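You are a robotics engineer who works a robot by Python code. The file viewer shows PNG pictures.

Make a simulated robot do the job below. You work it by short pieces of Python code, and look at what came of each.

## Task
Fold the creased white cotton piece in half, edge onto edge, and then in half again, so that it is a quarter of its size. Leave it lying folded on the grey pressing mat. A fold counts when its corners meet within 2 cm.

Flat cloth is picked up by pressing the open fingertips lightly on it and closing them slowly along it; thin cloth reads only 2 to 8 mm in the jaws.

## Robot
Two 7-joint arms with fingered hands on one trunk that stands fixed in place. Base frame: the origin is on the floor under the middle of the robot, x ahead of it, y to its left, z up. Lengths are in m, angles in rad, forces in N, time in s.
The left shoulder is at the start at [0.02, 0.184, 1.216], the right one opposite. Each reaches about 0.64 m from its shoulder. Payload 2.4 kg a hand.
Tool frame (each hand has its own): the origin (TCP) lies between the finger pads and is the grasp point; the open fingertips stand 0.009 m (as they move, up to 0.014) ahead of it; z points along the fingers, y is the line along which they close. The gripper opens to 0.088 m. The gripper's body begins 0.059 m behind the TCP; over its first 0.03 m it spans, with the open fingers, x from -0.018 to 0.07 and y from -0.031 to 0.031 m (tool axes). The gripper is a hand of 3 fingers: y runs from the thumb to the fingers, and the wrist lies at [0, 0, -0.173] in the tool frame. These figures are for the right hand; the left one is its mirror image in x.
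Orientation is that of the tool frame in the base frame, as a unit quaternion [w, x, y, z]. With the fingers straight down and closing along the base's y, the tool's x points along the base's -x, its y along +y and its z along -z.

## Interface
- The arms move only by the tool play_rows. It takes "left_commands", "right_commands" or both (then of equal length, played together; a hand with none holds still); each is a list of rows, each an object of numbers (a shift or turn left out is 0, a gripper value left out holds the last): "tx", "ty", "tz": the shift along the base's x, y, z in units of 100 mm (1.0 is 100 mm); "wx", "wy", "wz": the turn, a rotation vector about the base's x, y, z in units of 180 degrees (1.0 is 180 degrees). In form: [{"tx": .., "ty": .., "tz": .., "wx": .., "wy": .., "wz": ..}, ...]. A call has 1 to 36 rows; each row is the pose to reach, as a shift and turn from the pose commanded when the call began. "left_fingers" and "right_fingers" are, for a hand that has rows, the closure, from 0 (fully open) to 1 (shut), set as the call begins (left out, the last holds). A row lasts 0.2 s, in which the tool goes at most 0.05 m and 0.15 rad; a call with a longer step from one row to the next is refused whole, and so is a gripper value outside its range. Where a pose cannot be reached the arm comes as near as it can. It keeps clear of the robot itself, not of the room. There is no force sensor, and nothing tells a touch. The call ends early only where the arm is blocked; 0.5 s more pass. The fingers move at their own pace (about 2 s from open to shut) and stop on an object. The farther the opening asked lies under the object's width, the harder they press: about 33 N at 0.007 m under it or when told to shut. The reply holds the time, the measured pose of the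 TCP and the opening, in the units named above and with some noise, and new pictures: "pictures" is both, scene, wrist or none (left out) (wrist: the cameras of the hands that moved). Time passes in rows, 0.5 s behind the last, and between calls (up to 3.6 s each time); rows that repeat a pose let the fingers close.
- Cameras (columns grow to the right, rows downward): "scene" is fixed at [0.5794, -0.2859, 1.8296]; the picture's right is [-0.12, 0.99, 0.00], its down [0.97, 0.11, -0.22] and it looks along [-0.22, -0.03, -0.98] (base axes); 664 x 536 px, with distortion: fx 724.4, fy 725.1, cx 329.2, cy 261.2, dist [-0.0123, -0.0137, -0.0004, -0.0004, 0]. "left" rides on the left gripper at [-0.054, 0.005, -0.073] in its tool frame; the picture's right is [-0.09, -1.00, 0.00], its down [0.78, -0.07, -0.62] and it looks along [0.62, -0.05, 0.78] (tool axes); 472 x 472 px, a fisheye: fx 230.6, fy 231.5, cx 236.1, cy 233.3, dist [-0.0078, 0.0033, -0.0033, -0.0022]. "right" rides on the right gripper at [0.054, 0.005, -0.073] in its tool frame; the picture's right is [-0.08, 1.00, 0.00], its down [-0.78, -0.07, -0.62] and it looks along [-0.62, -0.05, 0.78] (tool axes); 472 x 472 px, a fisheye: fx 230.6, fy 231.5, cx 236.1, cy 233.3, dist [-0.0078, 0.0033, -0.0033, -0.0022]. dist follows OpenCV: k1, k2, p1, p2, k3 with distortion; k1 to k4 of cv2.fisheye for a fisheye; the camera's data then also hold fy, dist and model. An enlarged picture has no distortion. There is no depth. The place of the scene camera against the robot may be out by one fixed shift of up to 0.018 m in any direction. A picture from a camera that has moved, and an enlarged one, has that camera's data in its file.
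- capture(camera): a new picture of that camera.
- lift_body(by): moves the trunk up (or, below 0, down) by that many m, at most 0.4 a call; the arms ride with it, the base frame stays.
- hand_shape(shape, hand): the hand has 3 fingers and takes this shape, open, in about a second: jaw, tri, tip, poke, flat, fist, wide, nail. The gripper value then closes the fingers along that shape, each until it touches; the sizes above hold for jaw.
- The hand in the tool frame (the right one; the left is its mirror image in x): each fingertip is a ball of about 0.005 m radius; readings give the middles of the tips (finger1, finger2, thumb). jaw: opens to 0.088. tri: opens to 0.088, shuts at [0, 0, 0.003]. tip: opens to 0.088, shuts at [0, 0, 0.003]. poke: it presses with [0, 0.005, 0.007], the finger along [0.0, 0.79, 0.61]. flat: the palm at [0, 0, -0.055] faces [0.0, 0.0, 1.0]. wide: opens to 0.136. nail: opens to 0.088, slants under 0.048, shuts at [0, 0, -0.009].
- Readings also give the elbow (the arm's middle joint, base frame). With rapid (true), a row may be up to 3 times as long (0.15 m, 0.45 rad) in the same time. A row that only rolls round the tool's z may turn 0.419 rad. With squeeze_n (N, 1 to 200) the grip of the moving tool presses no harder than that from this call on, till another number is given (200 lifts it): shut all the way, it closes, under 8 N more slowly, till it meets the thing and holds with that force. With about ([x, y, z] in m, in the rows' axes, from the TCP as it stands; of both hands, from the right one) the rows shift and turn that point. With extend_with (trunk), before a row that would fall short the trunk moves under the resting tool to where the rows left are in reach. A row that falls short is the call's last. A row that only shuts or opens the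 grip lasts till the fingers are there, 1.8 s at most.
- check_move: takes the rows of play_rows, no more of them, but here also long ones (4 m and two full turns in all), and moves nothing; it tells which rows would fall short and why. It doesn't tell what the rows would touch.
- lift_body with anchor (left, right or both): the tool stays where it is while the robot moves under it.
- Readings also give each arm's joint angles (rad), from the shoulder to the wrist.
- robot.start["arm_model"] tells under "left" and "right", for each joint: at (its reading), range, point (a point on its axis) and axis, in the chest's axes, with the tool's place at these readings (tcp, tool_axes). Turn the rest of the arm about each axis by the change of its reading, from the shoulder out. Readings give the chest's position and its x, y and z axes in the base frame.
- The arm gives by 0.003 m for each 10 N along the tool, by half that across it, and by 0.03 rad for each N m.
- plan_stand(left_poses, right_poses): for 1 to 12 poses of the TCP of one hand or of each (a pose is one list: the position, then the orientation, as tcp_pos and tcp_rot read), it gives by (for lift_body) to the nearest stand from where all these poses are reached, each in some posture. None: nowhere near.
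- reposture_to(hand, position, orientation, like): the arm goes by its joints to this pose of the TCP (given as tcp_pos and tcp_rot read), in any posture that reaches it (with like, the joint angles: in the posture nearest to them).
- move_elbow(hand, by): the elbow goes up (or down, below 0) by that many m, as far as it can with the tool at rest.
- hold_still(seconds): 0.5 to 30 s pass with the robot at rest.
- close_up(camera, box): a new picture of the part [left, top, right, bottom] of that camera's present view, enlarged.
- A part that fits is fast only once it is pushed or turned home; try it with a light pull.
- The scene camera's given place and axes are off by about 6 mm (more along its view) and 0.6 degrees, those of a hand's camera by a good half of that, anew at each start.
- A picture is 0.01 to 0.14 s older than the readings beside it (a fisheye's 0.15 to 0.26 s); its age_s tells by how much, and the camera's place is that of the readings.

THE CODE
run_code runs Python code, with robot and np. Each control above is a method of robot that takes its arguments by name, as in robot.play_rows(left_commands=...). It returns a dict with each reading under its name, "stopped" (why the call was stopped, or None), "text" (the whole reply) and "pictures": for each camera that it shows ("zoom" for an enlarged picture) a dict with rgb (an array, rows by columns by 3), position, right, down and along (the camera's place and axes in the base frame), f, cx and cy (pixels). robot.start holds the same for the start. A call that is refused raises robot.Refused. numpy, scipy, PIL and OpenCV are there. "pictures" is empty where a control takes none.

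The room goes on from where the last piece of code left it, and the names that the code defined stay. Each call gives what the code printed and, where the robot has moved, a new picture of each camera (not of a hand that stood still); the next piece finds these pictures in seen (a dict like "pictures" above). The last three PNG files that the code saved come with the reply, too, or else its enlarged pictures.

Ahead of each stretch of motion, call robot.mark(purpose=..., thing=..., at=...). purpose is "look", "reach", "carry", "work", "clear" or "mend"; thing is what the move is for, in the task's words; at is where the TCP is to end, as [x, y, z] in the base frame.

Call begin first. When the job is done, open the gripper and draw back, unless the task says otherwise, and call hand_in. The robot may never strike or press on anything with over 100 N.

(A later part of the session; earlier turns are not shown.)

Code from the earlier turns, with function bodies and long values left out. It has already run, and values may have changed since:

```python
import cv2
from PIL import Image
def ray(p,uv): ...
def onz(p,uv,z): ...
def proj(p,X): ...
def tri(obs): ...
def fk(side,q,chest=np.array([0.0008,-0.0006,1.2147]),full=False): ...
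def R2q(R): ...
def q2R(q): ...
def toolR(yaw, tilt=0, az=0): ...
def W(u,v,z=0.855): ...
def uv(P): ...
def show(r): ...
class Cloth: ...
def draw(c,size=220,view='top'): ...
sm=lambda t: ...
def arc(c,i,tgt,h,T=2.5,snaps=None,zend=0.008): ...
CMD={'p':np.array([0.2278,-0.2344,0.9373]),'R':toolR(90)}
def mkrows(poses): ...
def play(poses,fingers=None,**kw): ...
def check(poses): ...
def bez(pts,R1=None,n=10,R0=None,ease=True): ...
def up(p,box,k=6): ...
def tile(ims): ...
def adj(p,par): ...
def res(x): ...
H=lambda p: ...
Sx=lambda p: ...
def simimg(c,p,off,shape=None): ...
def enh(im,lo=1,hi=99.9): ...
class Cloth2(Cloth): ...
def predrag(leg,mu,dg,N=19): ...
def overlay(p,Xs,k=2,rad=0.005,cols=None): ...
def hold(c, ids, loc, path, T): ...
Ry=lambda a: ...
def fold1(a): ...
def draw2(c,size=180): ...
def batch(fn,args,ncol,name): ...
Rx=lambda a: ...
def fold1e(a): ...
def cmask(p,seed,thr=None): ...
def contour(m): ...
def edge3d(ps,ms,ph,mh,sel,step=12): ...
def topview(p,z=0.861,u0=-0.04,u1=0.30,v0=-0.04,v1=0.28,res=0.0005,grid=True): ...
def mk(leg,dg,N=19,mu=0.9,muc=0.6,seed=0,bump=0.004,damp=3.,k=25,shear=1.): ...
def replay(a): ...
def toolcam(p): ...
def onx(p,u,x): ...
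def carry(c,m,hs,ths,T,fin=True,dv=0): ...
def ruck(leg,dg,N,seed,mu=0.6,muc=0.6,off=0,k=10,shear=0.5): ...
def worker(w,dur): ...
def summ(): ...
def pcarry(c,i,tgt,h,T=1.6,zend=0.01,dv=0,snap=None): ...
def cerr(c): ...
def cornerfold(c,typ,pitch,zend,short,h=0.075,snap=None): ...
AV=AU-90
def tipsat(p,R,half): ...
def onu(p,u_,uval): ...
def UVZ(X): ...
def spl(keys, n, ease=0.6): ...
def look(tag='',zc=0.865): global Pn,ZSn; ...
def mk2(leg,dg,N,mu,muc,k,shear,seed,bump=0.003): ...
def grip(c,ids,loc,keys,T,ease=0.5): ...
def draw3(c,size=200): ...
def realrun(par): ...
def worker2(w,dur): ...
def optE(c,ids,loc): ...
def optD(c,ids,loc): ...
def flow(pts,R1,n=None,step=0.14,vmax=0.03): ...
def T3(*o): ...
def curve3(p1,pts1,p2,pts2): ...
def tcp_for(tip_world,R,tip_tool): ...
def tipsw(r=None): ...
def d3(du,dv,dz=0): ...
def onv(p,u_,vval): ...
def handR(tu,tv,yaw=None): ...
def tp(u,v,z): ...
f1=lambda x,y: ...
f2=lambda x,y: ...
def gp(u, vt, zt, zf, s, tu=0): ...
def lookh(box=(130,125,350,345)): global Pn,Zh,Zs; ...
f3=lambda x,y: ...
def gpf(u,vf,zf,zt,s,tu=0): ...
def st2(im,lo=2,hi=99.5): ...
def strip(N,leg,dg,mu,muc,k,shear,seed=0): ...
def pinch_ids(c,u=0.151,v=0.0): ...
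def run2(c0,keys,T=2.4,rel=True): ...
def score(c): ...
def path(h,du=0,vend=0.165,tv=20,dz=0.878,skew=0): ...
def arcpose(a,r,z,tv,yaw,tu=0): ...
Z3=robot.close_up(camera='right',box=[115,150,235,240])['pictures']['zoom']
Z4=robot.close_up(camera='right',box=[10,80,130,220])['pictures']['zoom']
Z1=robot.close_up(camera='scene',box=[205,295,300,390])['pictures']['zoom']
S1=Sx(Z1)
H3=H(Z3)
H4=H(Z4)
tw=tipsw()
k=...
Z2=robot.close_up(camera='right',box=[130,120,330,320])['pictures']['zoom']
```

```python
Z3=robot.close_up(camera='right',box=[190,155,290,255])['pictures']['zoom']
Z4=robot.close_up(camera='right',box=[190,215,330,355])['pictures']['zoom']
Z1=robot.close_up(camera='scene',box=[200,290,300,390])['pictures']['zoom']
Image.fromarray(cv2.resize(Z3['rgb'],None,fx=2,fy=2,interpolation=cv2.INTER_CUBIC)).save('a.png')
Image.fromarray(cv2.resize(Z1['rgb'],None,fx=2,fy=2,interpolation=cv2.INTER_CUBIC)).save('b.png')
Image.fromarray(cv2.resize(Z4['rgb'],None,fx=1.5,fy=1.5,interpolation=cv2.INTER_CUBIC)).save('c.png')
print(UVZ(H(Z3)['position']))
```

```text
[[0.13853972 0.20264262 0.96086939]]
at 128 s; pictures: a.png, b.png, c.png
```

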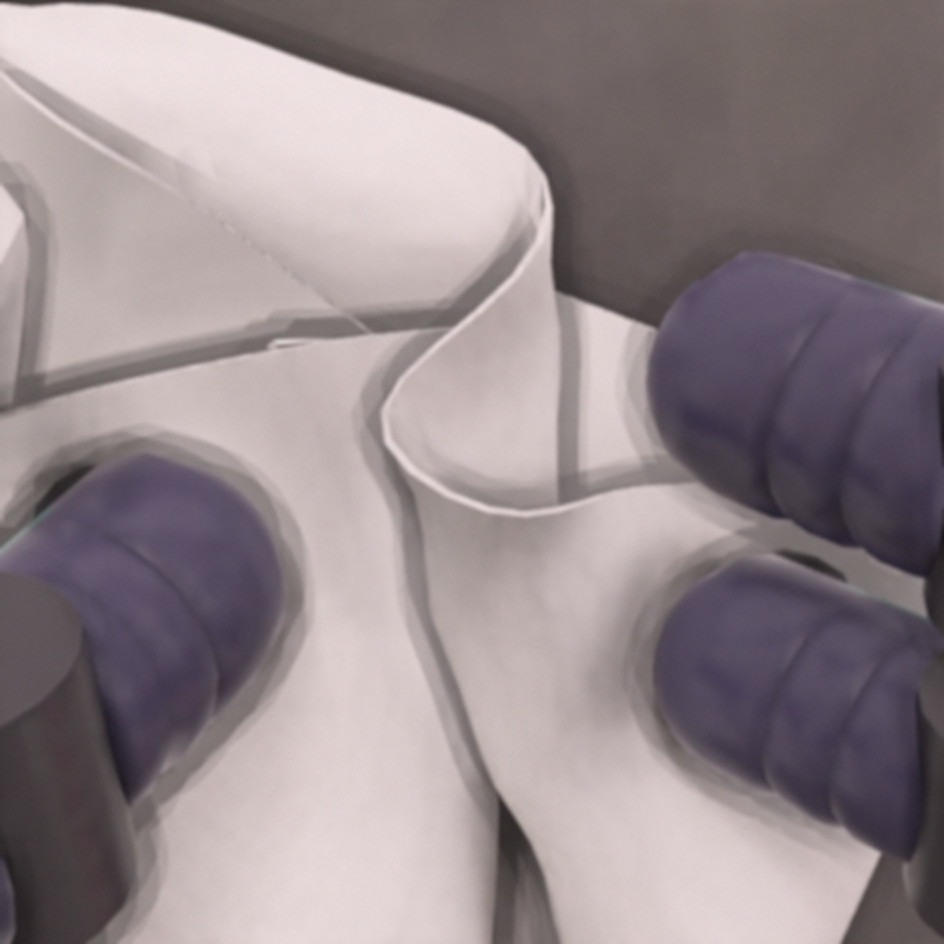

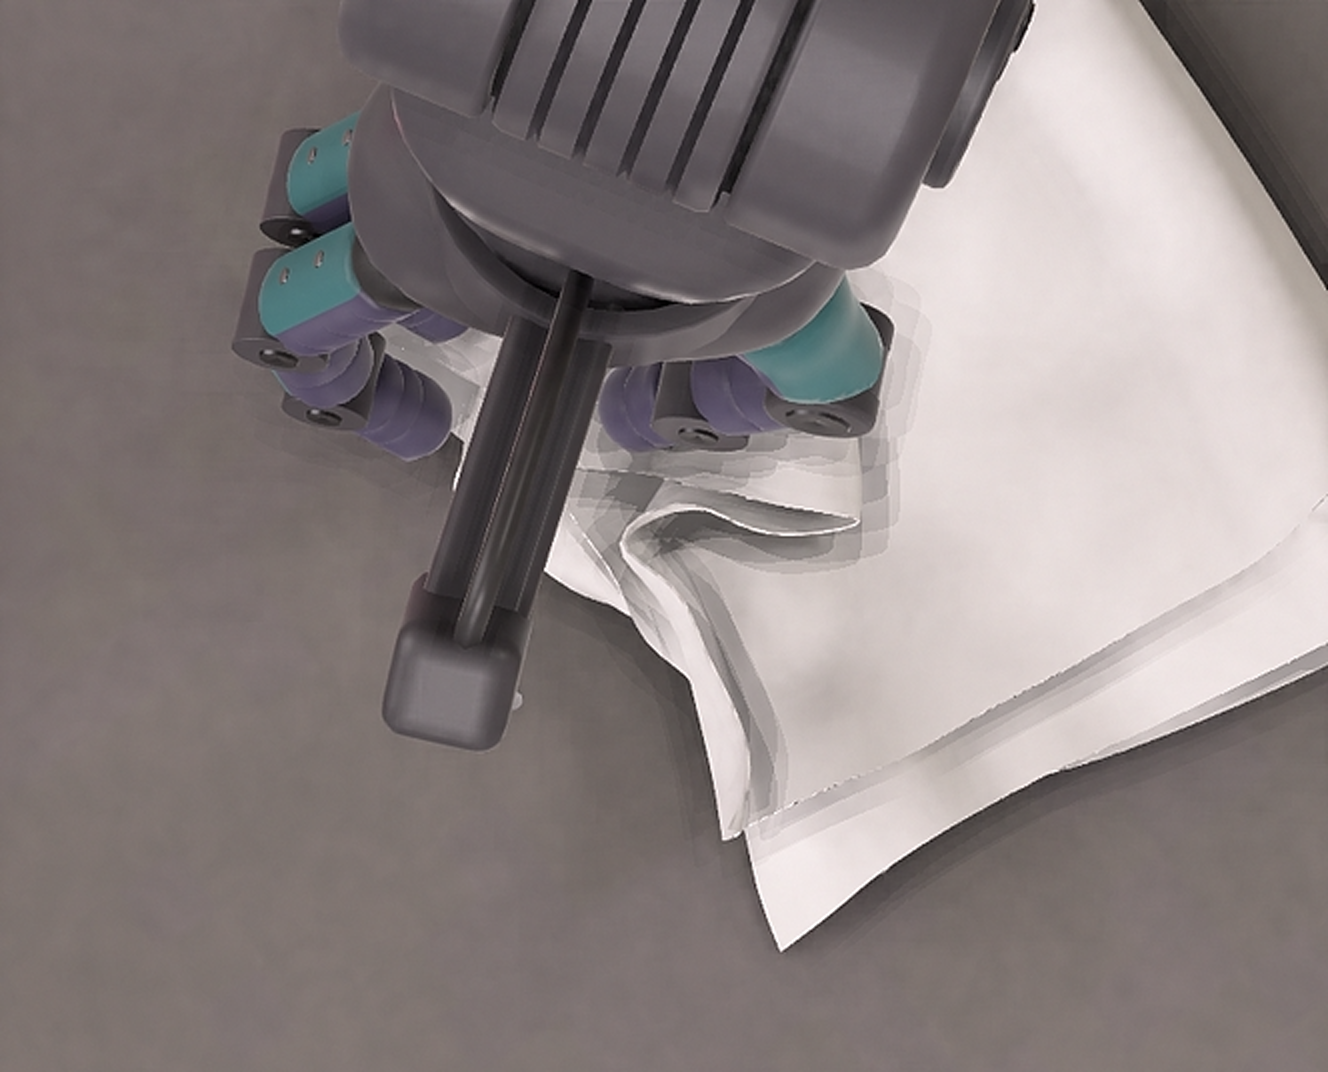

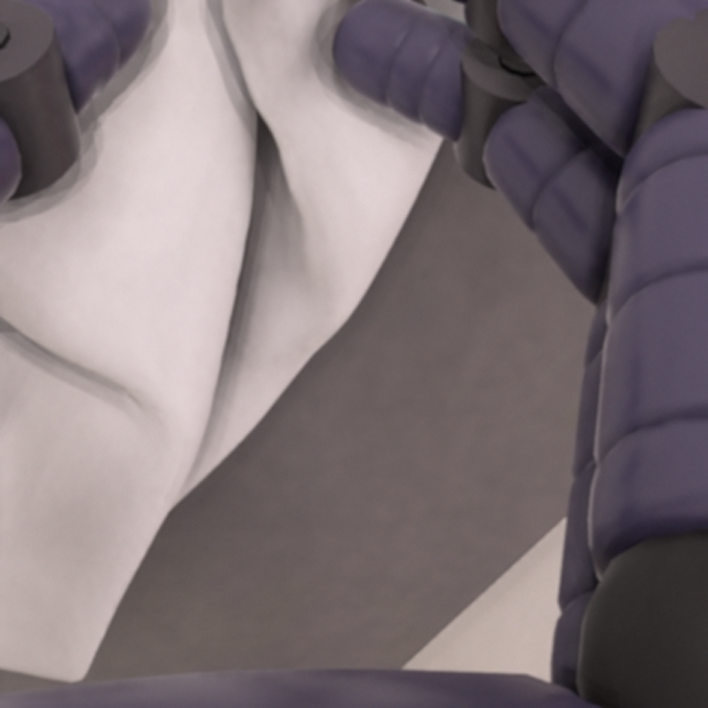

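```python
from scipy.optimize import least_squares
def pose2(T,F2,s,tv,yaw0=AV-50):
    # thumb at T (uvz), finger2 in the direction of F2 with its height
    def g(x):
        R=handR(x[1],tv,x[0]);p=tcp_for(W(*T),R,[0,-s/2,0.003]);f=UVZ(tipsat(p,R,s/2))[1];return p,R,f
    def res(x):
        f=g(x)[2];a=np.arctan2(f[1]-T[1],f[0]-T[0])-np.arctan2(F2[1]-T[1],F2[0]-T[0]);return [np.sin(a)*0.03,f[2]-F2[2]]
    x=least_squares(res,[yaw0,0]).x;p,R,f=g(x);print(x.round(1),f.round(4));return (p,R)
T=(0.114,0.175,0.8762)
k=[pose2(T,(0.080,0.192,0.8775),0.036,15.5),pose2(T,(0.072,0.1945,0.8768),0.045,16),pose2(T,(0.063,0.196,0.8762),0.054,16.5),pose2(T,(0.055,0.197,0.876),0.0625,17),pose2(T,(0.054,0.197,0.876),0.063,17)]
check(k)
robot.mark(purpose='mend',thing='lower half of the cotton piece',at=k[-1][0].tolist())
play(k,fingers=0.41);print(UVZ(tipsw()).round(4))
look()
Z2=robot.close_up(camera='right',box=[110,120,350,340])['pictures']['zoom']
Image.fromarray(cv2.resize(Z2['rgb'],None,fx=2,fy=2,interpolation=cv2.INTER_CUBIC)).save('c.png')
```

```text
[-99.2   5.5] [0.081  0.1915 0.8775]
[-103.6    6.5] [0.0725 0.1942 0.8768]
[-108.     6.7] [0.0635 0.1958 0.8762]
[-111.     6.4] [0.055 0.197 0.876]
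[-111.4    6.3] [0.0544 0.1969 0.876 ]
every row is in reach
right fingertips at the last pose, as now bent (base frame): [[0.456, -0.444, 0.879], [0.442, -0.438, 0.875], [0.459, -0.415, 0.877]]
t 129.4 stop None pos [0.4539, -0.428, 0.8779] rot [0.047, 0.972, -0.176, 0.15] open 0.0513
 tips [[0.0082, 0.0305, 0.0036], [-0.0076, 0.0302, 0.0044], [0.0001, -0.0321, 0.0036]] q [1.972, 0.67, 0.279, 0.806, -0.627, -0.873, 1.667] elbow [0.2044, -0.3285, 1.1083] chest [-0.0004, 0.0001, 1.0544]
 err mm [-1.3 -0.5 -2.3] deg [-0.12  0.08 -0.1 ]
[[0.0611 0.2097 0.8782]
 [0.0545 0.1965 0.8725]
 [0.1133 0.1746 0.8733]]
at 129 s; pictures: scene, right, a.png, b.png, c.png
```

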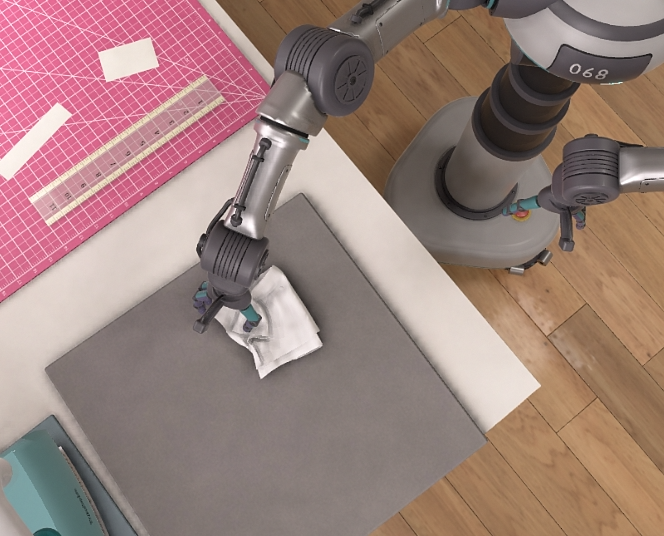

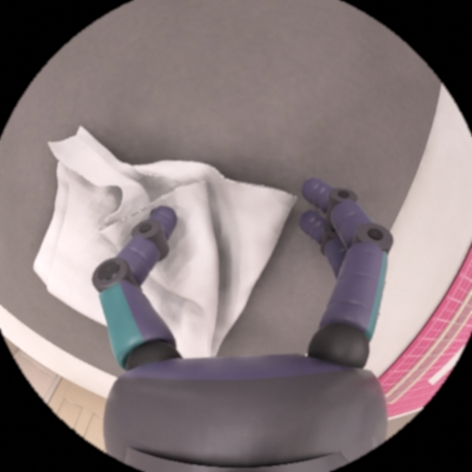

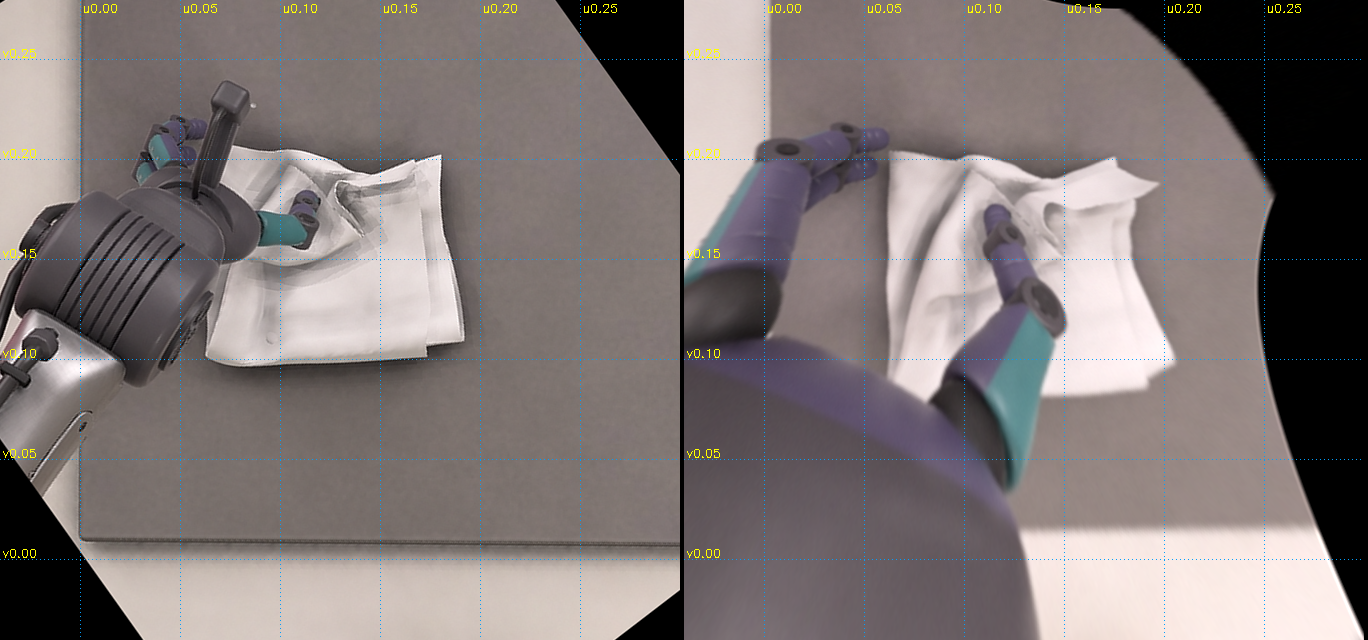

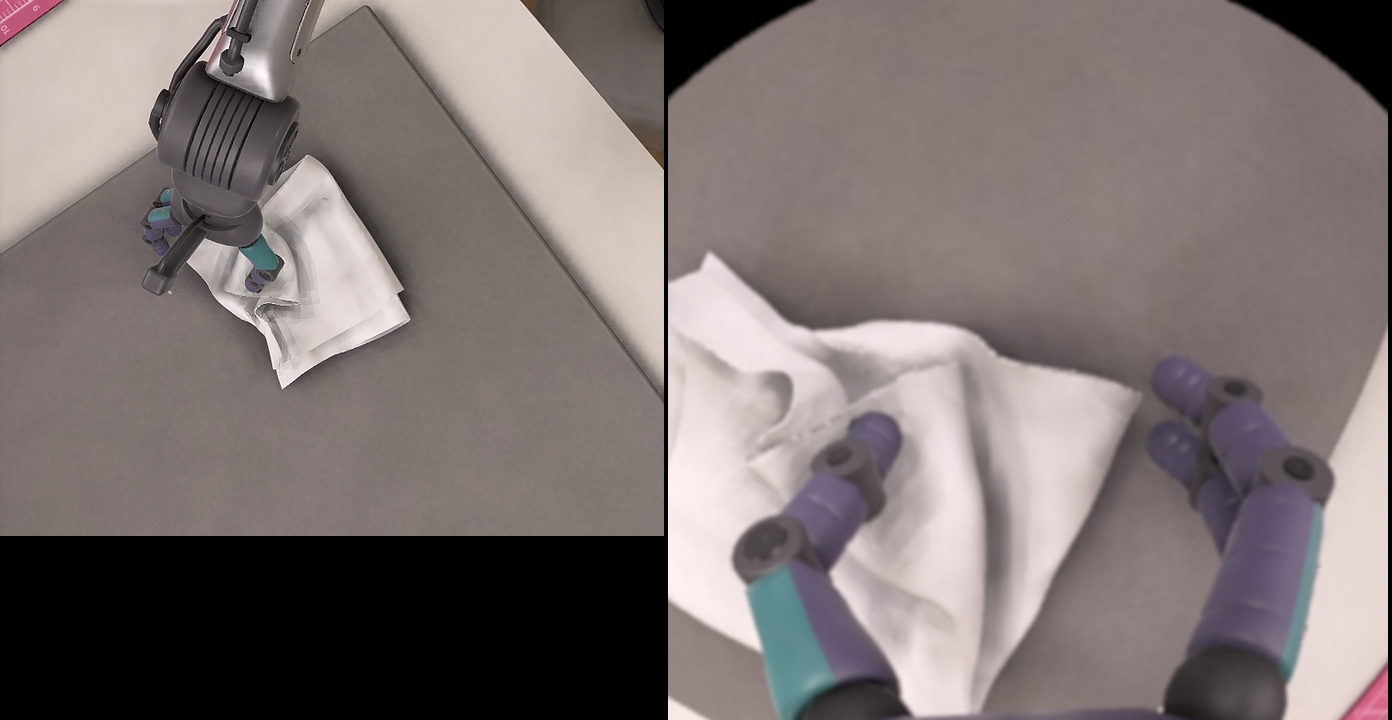

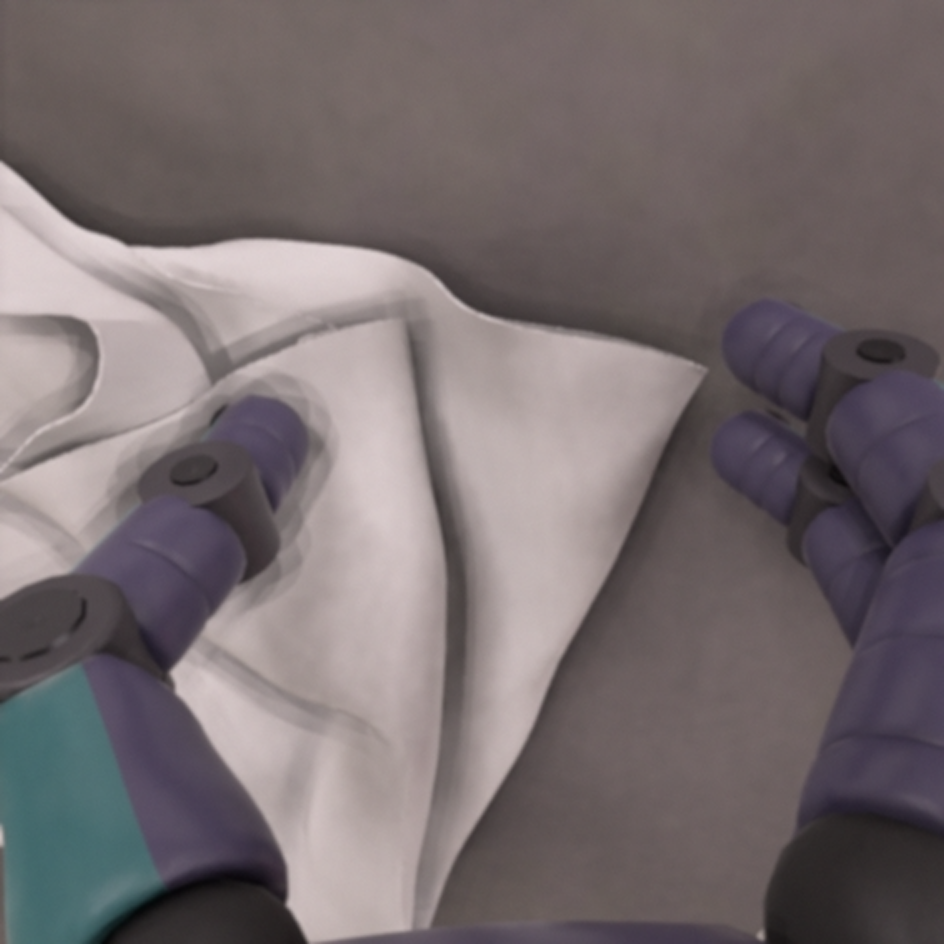

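```python
Z3=robot.close_up(camera='right',box=[135,150,255,300])['pictures']['zoom']
Z1=robot.close_up(camera='scene',box=[220,285,280,350])['pictures']['zoom']
Image.fromarray(cv2.resize(Z3['rgb'],None,fx=2,fy=2,interpolation=cv2.INTER_CUBIC)).save('a.png')
Image.fromarray(cv2.resize(Z1['rgb'],None,fx=2,fy=2,interpolation=cv2.INTER_CUBIC)).save('b.png')
print(UVZ(H(Z3)['position']))
```

```text
[[0.09664286 0.2123978  0.96598872]]
at 129 s; pictures: a.png, b.png
```

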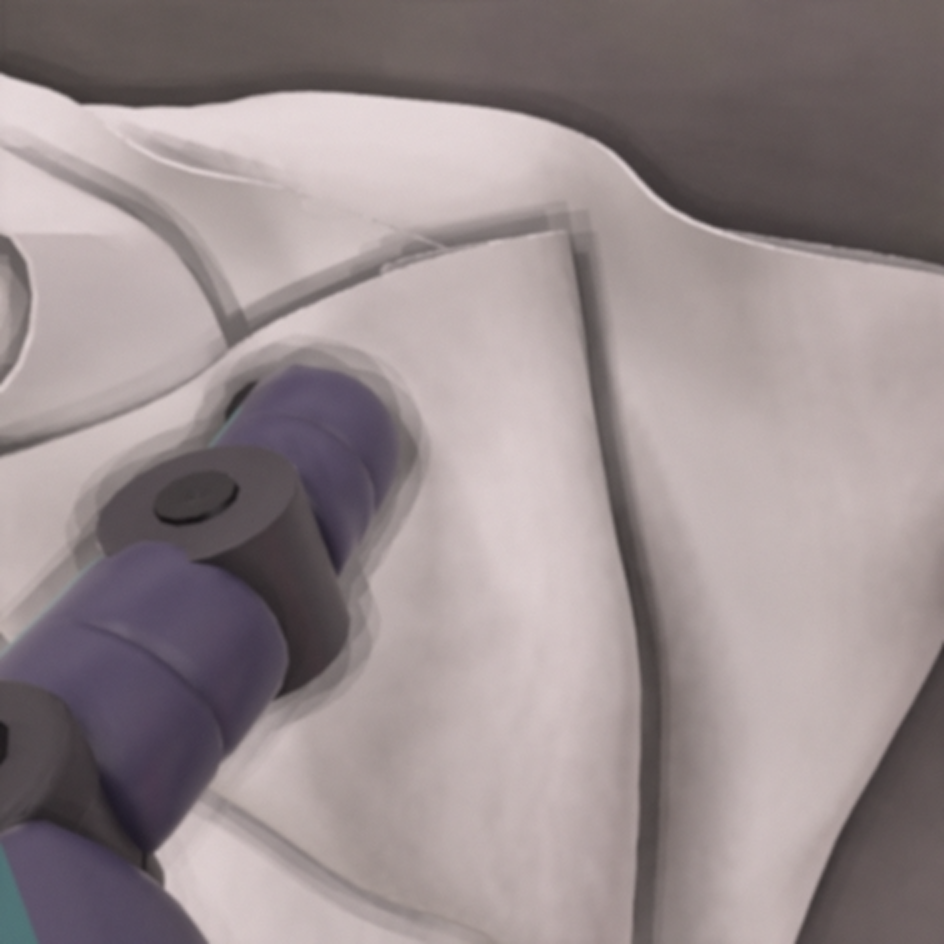

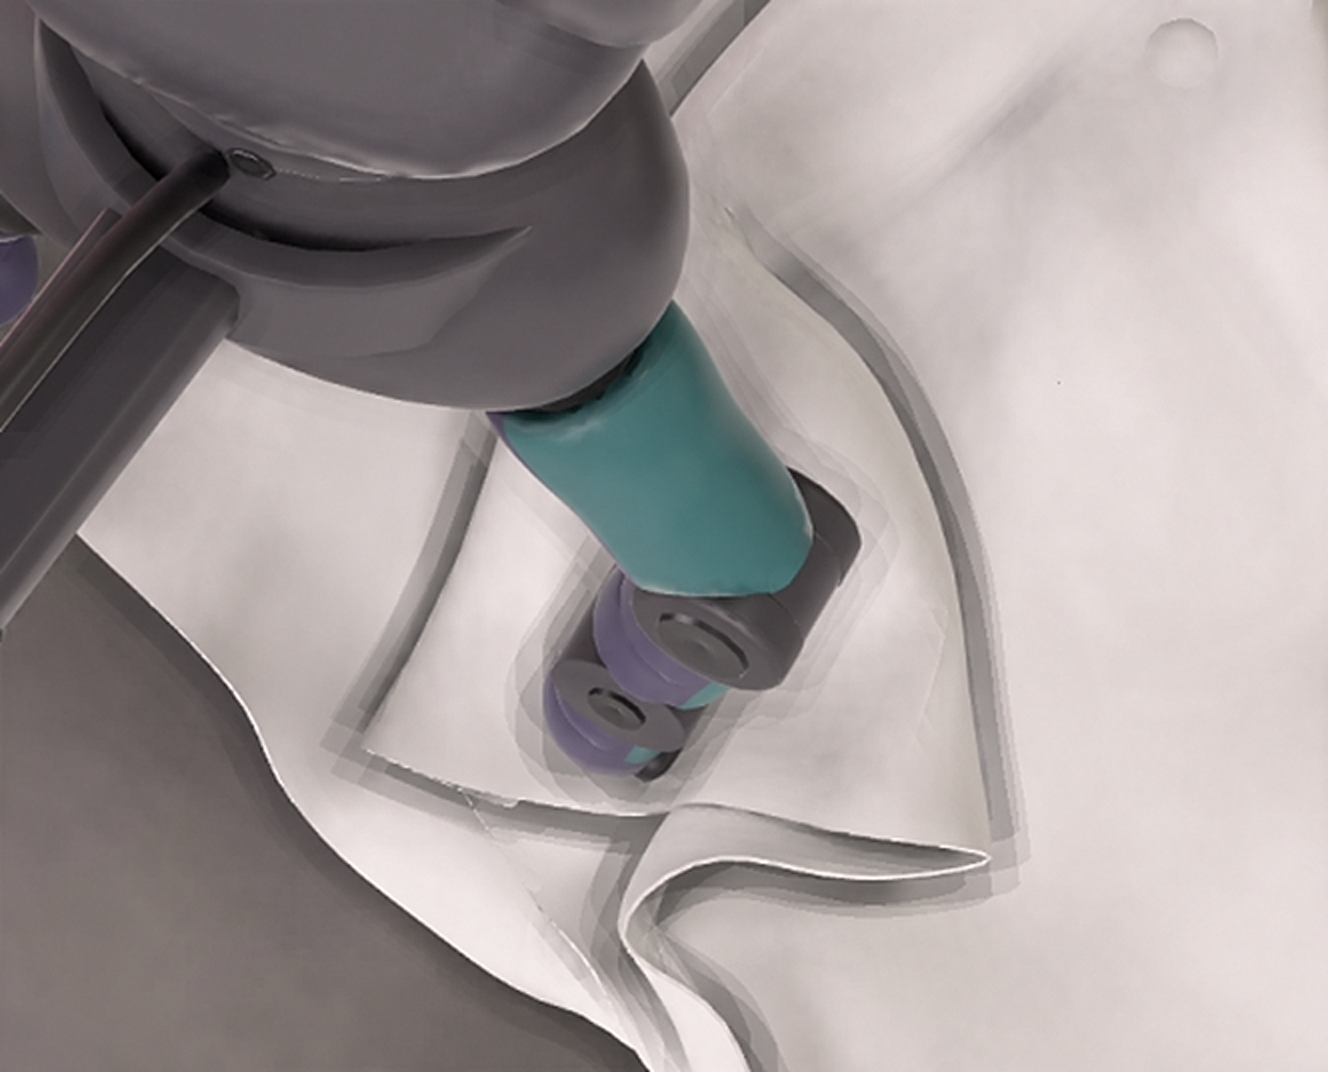

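```python
S1=Sx(Z1);H3=H(Z3)
print('N',T3((S1,f2(365,750)),(H3,f2(566,231))))
print('inner bend',T3((S1,f2(515,804)),(H3,f2(381,269))))
print('cross',T3((S1,f2(462,790)),(H3,f2(445,248))))
print('lower hem inflection',T3((S1,f2(262,742)),(H3,f2(640,185))))
print('thumb ball',T3((S1,f2(612,712)),(H3,f2(318,445))),UVZ(tipsw()[2]).round(4))
print('thumb nail',T3((S1,f2(652,770)),(H3,f2(238,398))))
print('edge');curve3(H3,[f2(*a) for a in [(575,300),(590,400),(605,490),(630,600)]],S1,[f2(*a) for a in [(365,750),(385,700),(420,645),(445,585),(465,530),(480,470),(497,420)]])
for px in [(566,231),(590,400),(630,600),(640,700),(634,900)]:
    print(px,[UVZ(onz(H3,f2(*px),z))[0].round(4).tolist() for z in (0.872,0.88)])
Image.fromarray(tile([overlay(S1,tipsw(),k=1),overlay(H3,tipsw(),k=1)])).save('a.png')
```

```text
N ([0.1038, 0.1964, 0.8662], [1.8, 1.8])
inner bend ([0.1152, 0.1889, 0.8688], [1.5, 1.5])
cross ([0.1115, 0.1918, 0.8673], [1.5, 1.5])
lower hem inflection ([0.0996, 0.2025, 0.8728], [1.8, 1.8])
thumb ball ([0.1145, 0.1781, 0.8783], [2.0, 2.0]) [[0.1133 0.1746 0.8733]]
thumb nail ([0.1205, 0.1783, 0.8766], [1.5, 1.5])
edge
   (287.25, 149.75) ([0.1003, 0.1899, 0.8642], [0.0, 0.0])
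   (294.75, 199.75) ([0.0965, 0.1834, 0.8663], [0.0, 0.0])
   (302.25, 244.75) ([0.093, 0.1782, 0.8702], [0.0, 0.0])
   (314.75, 299.75) ([0.0896, 0.1734, 0.8767], [1.1, 1.1])
(566, 231) [[0.1023, 0.196, 0.872], [0.1018, 0.1974, 0.88]]
(590, 400) [[0.0965, 0.1851, 0.872], [0.0965, 0.1874, 0.88]]
(630, 600) [[0.0881, 0.171, 0.872], [0.0888, 0.1745, 0.88]]
(640, 700) [[0.0843, 0.163, 0.872], [0.0853, 0.1672, 0.88]]
(634, 900) [[0.0779, 0.1446, 0.872], [0.0795, 0.1504, 0.88]]
at 129 s; pictures: a.png
```

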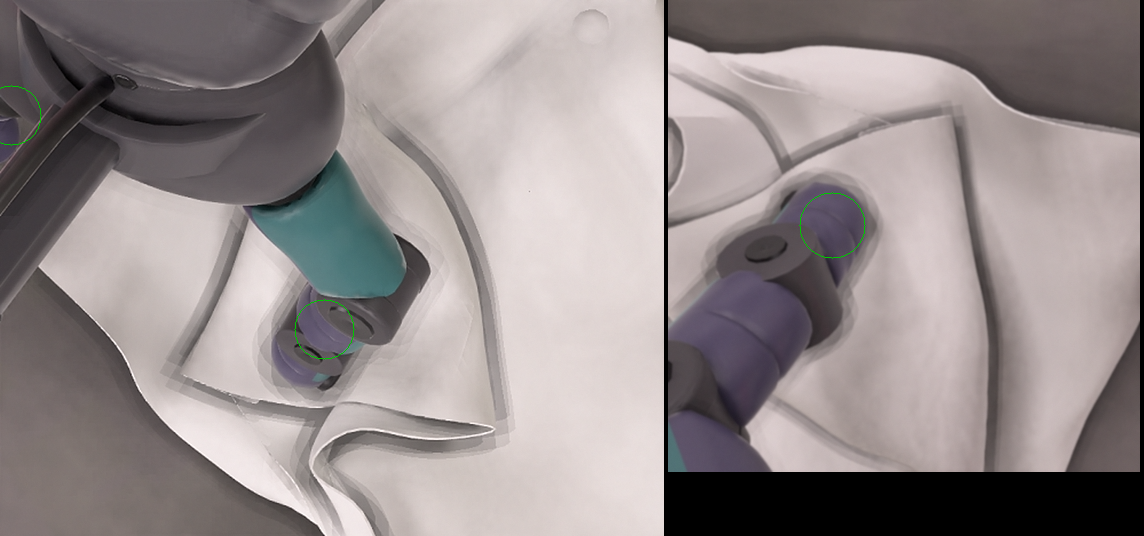

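```python
Rg=toolR(AV-60,12.5,AV+28)
mid=np.array([0.1115,0.1715])
pg=lambda z,m=mid,R=Rg:(W(m[0],m[1],z)-R@np.array([0,0,0.0033]),R)
print(UVZ(tipsat(*pg(0.8745),0.0155)).round(4))
p1=pg(0.896)[0]
up1=(CMD['p']+d3(0,0,0.009),CMD['R']);up2=(CMD['p']+d3(0.002,0,0.019),CMD['R'])
poses=bez([up2[0],up2[0]+d3(0.008,-0.004,0.01),p1+d3(0,0,0.008),p1],Rg,n=5)
check([up1,up2]+poses+[pg(0.873)])
robot.mark(purpose='reach',thing='crease corner of the cotton piece',at=p1.tolist())
play([up1,up2]);play(poses,fingers=0.775);print(UVZ(tipsw()).round(4))
look()
Z2=robot.close_up(camera='right',box=[140,130,330,320])['pictures']['zoom']
Image.fromarray(overlay(H(Z2),tipsat(*pg(0.8745),0.0155),k=2)).save('c.png')
```

```text
[[0.102  0.1859 0.8766]
 [0.0941 0.1724 0.8732]
 [0.1249 0.1637 0.8747]]
every row is in reach
right fingertips at the last pose, as now bent (base frame): [[0.459, -0.429, 0.874], [0.444, -0.425, 0.87], [0.471, -0.367, 0.873]]
t 130.4 stop None pos [0.455, -0.4258, 0.898] rot [0.047, 0.972, -0.176, 0.149] open 0.0515
 tips [[0.0082, 0.0305, 0.0036], [-0.0076, 0.0302, 0.0044], [0.0001, -0.0321, 0.0036]] q [2.025, 0.66, 0.264, 0.812, -0.627, -0.915, 1.67] elbow [0.2043, -0.3268, 1.1166] chest [-0.0004, 0.0001, 1.0544]
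 err mm [-1.7  0.3 -1.2] deg [-0.1   0.19 -0.11]
t 131.8 stop None pos [0.4603, -0.3968, 0.8971] rot [0.022, 0.982, -0.155, 0.108] open 0.0192
 tips [[0.0085, 0.0145, 0.0035], [-0.0077, 0.0145, 0.0028], [-0.0002, -0.0143, 0.0025]] q [1.944, 0.59, 0.328, 0.677, -0.555, -1.073, 1.609] elbow [0.2199, -0.3094, 1.1097] chest [-0.0004, 0.0002, 1.0544]
 err mm [-2.   0.5 -2.1] deg [-0.16 -0.1  -0.16]
[[0.1019 0.1842 0.8957]
 [0.0939 0.1704 0.8928]
 [0.1226 0.1624 0.8945]]
at 132 s; pictures: scene, right, a.png, b.png, c.png
```

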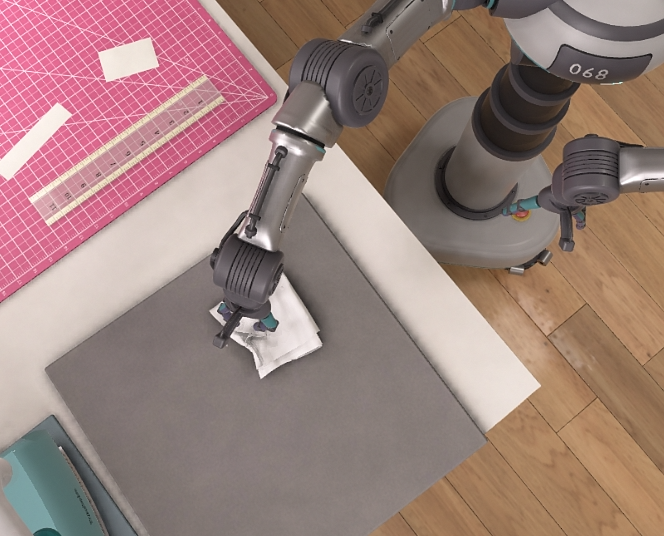

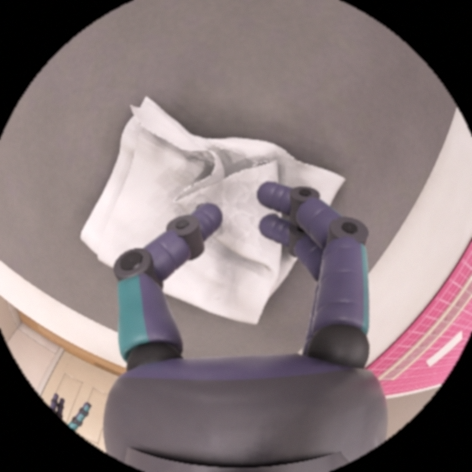

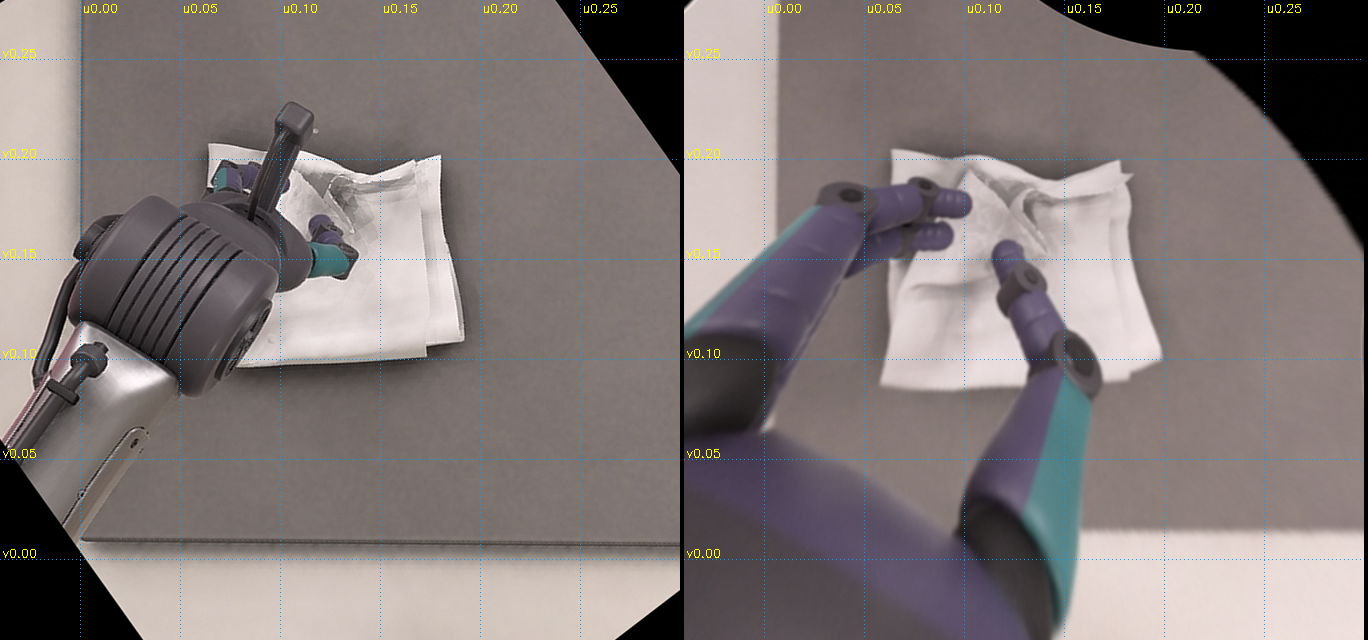

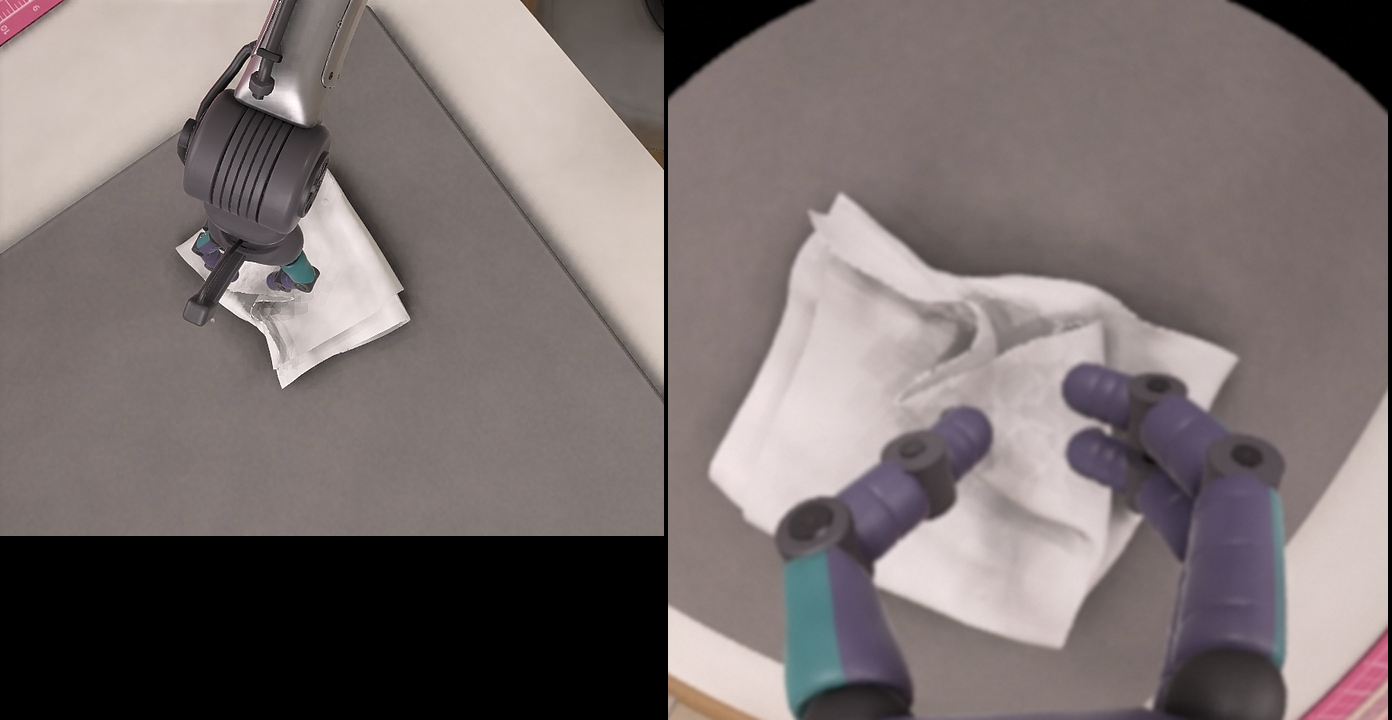

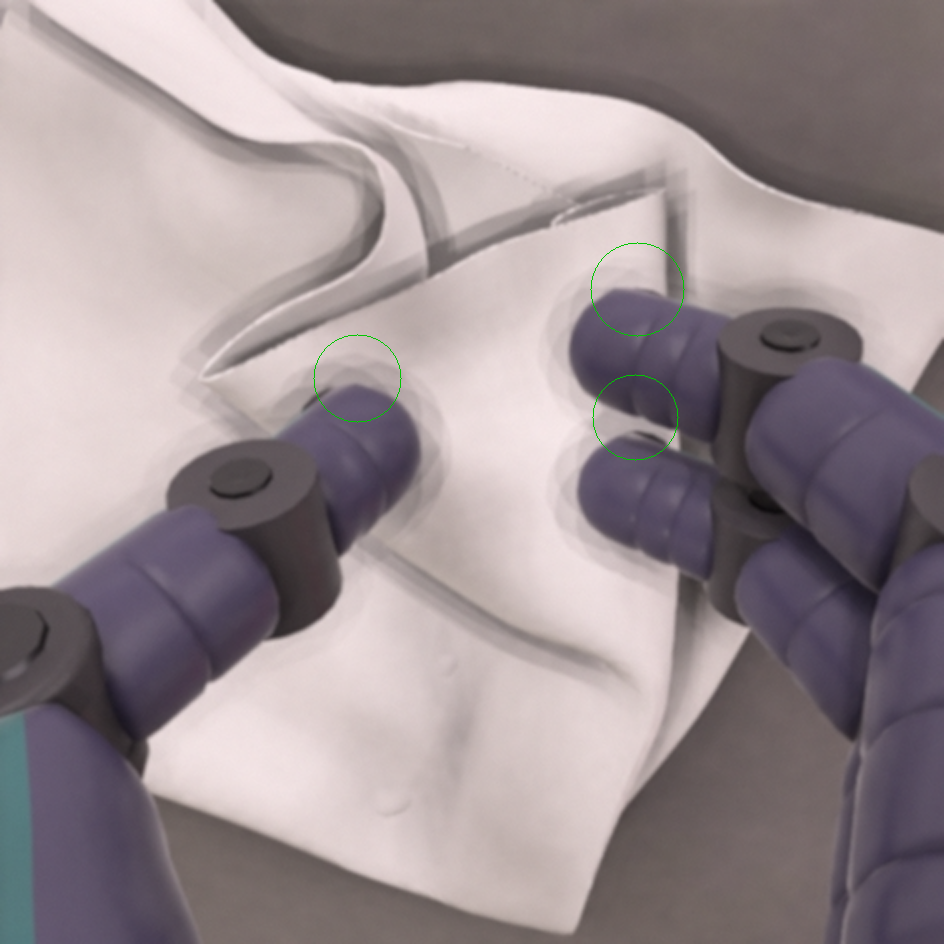

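```python
m=mid+np.array([0.0003,0.002])
k=[pg(0.888,m),pg(0.879,m),pg(0.8745,m),pg(0.8735,m)]
robot.mark(purpose='reach',thing='crease corner of the cotton piece',at=k[-1][0].tolist())
play(k);print(UVZ(tipsw()).round(4))
Zb=robot.close_up(camera='right',box=[160,140,320,300])['pictures']['zoom']
o=np.array([-0.87,0.5])
k=[pg(0.8735,m+0.001*o),pg(0.8735,m+0.002*o),pg(0.8735,m+0.002*o),pg(0.874,m+0.002*o)]
play(k,fingers=1.0,squeeze_n=12);print(UVZ(tipsw()).round(4))
Z2=robot.close_up(camera='right',box=[160,140,320,300])['pictures']['zoom']
Image.fromarray(tile([cv2.resize(z['rgb'],None,fx=1.5,fy=1.5,interpolation=cv2.INTER_CUBIC) for z in (Zb,Z2)])).save('c.png')
```

```text
t 132.7 stop None pos [0.4622, -0.3986, 0.8768] rot [0.022, 0.982, -0.155, 0.108] open 0.0202
 tips [[0.0073, 0.0148, 0.0038], [-0.0074, 0.0155, 0.0039], [0.0, -0.0155, 0.0024]] q [1.869, 0.586, 0.342, 0.637, -0.536, -1.038, 1.592] elbow [0.2252, -0.3067, 1.0905] chest [-0.0005, 0.0002, 1.0544]
 err mm [-1.7 -0.   0.1] deg [-0.16 -0.1  -0.16]
[[0.1013 0.186  0.8748]
 [0.0935 0.174  0.8715]
 [0.1239 0.1645 0.8743]]
t 133.9 stop None pos [0.4617, -0.4003, 0.8759] rot [0.022, 0.982, -0.155, 0.108] open 0.0
 tips [[0.0087, 0.0018, 0.0049], [-0.0079, 0.0043, 0.0046], [-0.0002, -0.0048, 0.0046]] q [1.874, 0.592, 0.339, 0.644, -0.538, -1.035, 1.588] elbow [0.2234, -0.3079, 1.0915] chest [-0.0005, 0.0002, 1.0544]
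 err mm [-1.6  0.2 -1.3] deg [-0.16 -0.1  -0.16]
[[0.1118 0.1819 0.873 ]
 [0.1016 0.169  0.8697]
 [0.1132 0.171  0.8713]]
at 134 s; pictures: scene, right, c.png
```

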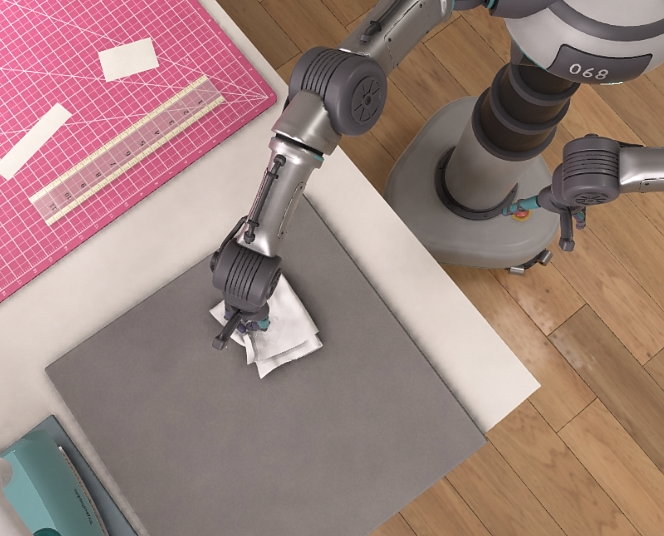

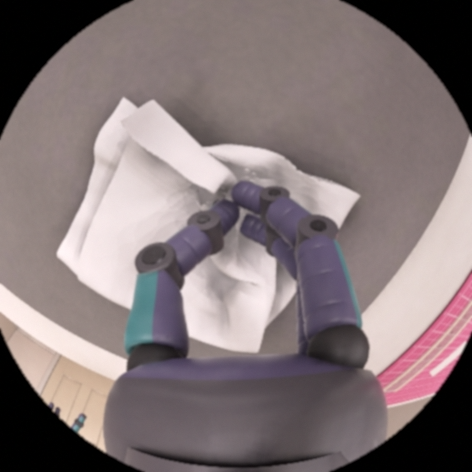

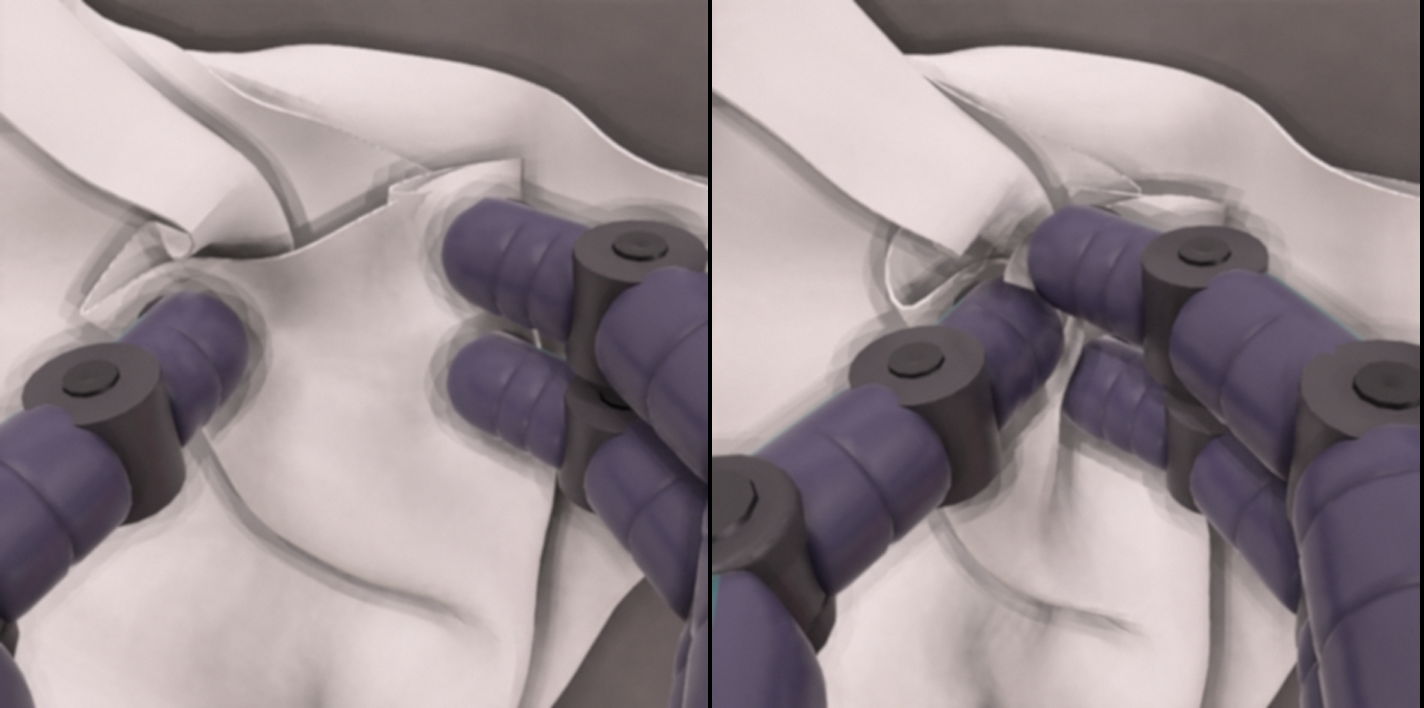

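```python
K2=np.array([0.072,0.138])
def arcp(a,r,z,tilt,yaw,az):
    R=toolR(yaw,tilt,az);q=K2+r*np.array([np.cos(np.radians(a)),np.sin(np.radians(a))]);return (W(q[0],q[1],z)-R@np.array([0,0,0.0033]),R)
q=UVZ(CMD['p']+CMD['R']@np.array([0,0,0.0033]))[0];print(q,np.hypot(*(q[:2]-K2)),np.degrees(np.arctan2(q[1]-K2[1],q[0]-K2[0])))
k=[arcp(44.5,0.0525,0.879,12.5,AV-60,AV+28),arcp(48,0.0515,0.885,13,AV-62,AV+27),arcp(55,0.051,0.889,13.5,AV-66,AV+25),arcp(62,0.051,0.891,14,AV-70,AV+23)]
check(k)
robot.mark(purpose='work',thing='crease corner of the cotton piece',at=k[-1][0].tolist())
play(k);print(UVZ(tipsw()).round(4))
look()
Z2=robot.close_up(camera='right',box=[150,130,330,310])['pictures']['zoom']
Image.fromarray(cv2.resize(Z2['rgb'],None,fx=2,fy=2,interpolation=cv2.INTER_CUBIC)).save('c.png')
```

```text
[0.11006 0.1745  0.874  ] 0.052733420143207047 43.80138979494205
every row is in reach
right fingertips at the last pose, as now bent (base frame): [[0.464, -0.422, 0.89], [0.449, -0.416, 0.887], [0.46, -0.412, 0.889]]
t 135.2 stop None pos [0.457, -0.415, 0.8944] rot [0.021, 0.963, -0.238, 0.121] open 0.0
 tips [[0.0079, -0.0008, 0.0036], [-0.0077, 0.0011, 0.0043], [0.0003, -0.0032, 0.0032]] q [1.941, 0.613, 0.283, 0.675, -0.531, -1.028, 1.742] elbow [0.2129, -0.3179, 1.1017] chest [-0.0004, 0.0002, 1.0544]
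 err mm [-1.5  1.2  0.2] deg [ 0.18 -0.21  0.06]
[[0.099  0.1881 0.8928]
 [0.0922 0.1747 0.8883]
 [0.0987 0.1803 0.8914]]
at 135 s; pictures: scene, right, a.png, b.png, c.png
```

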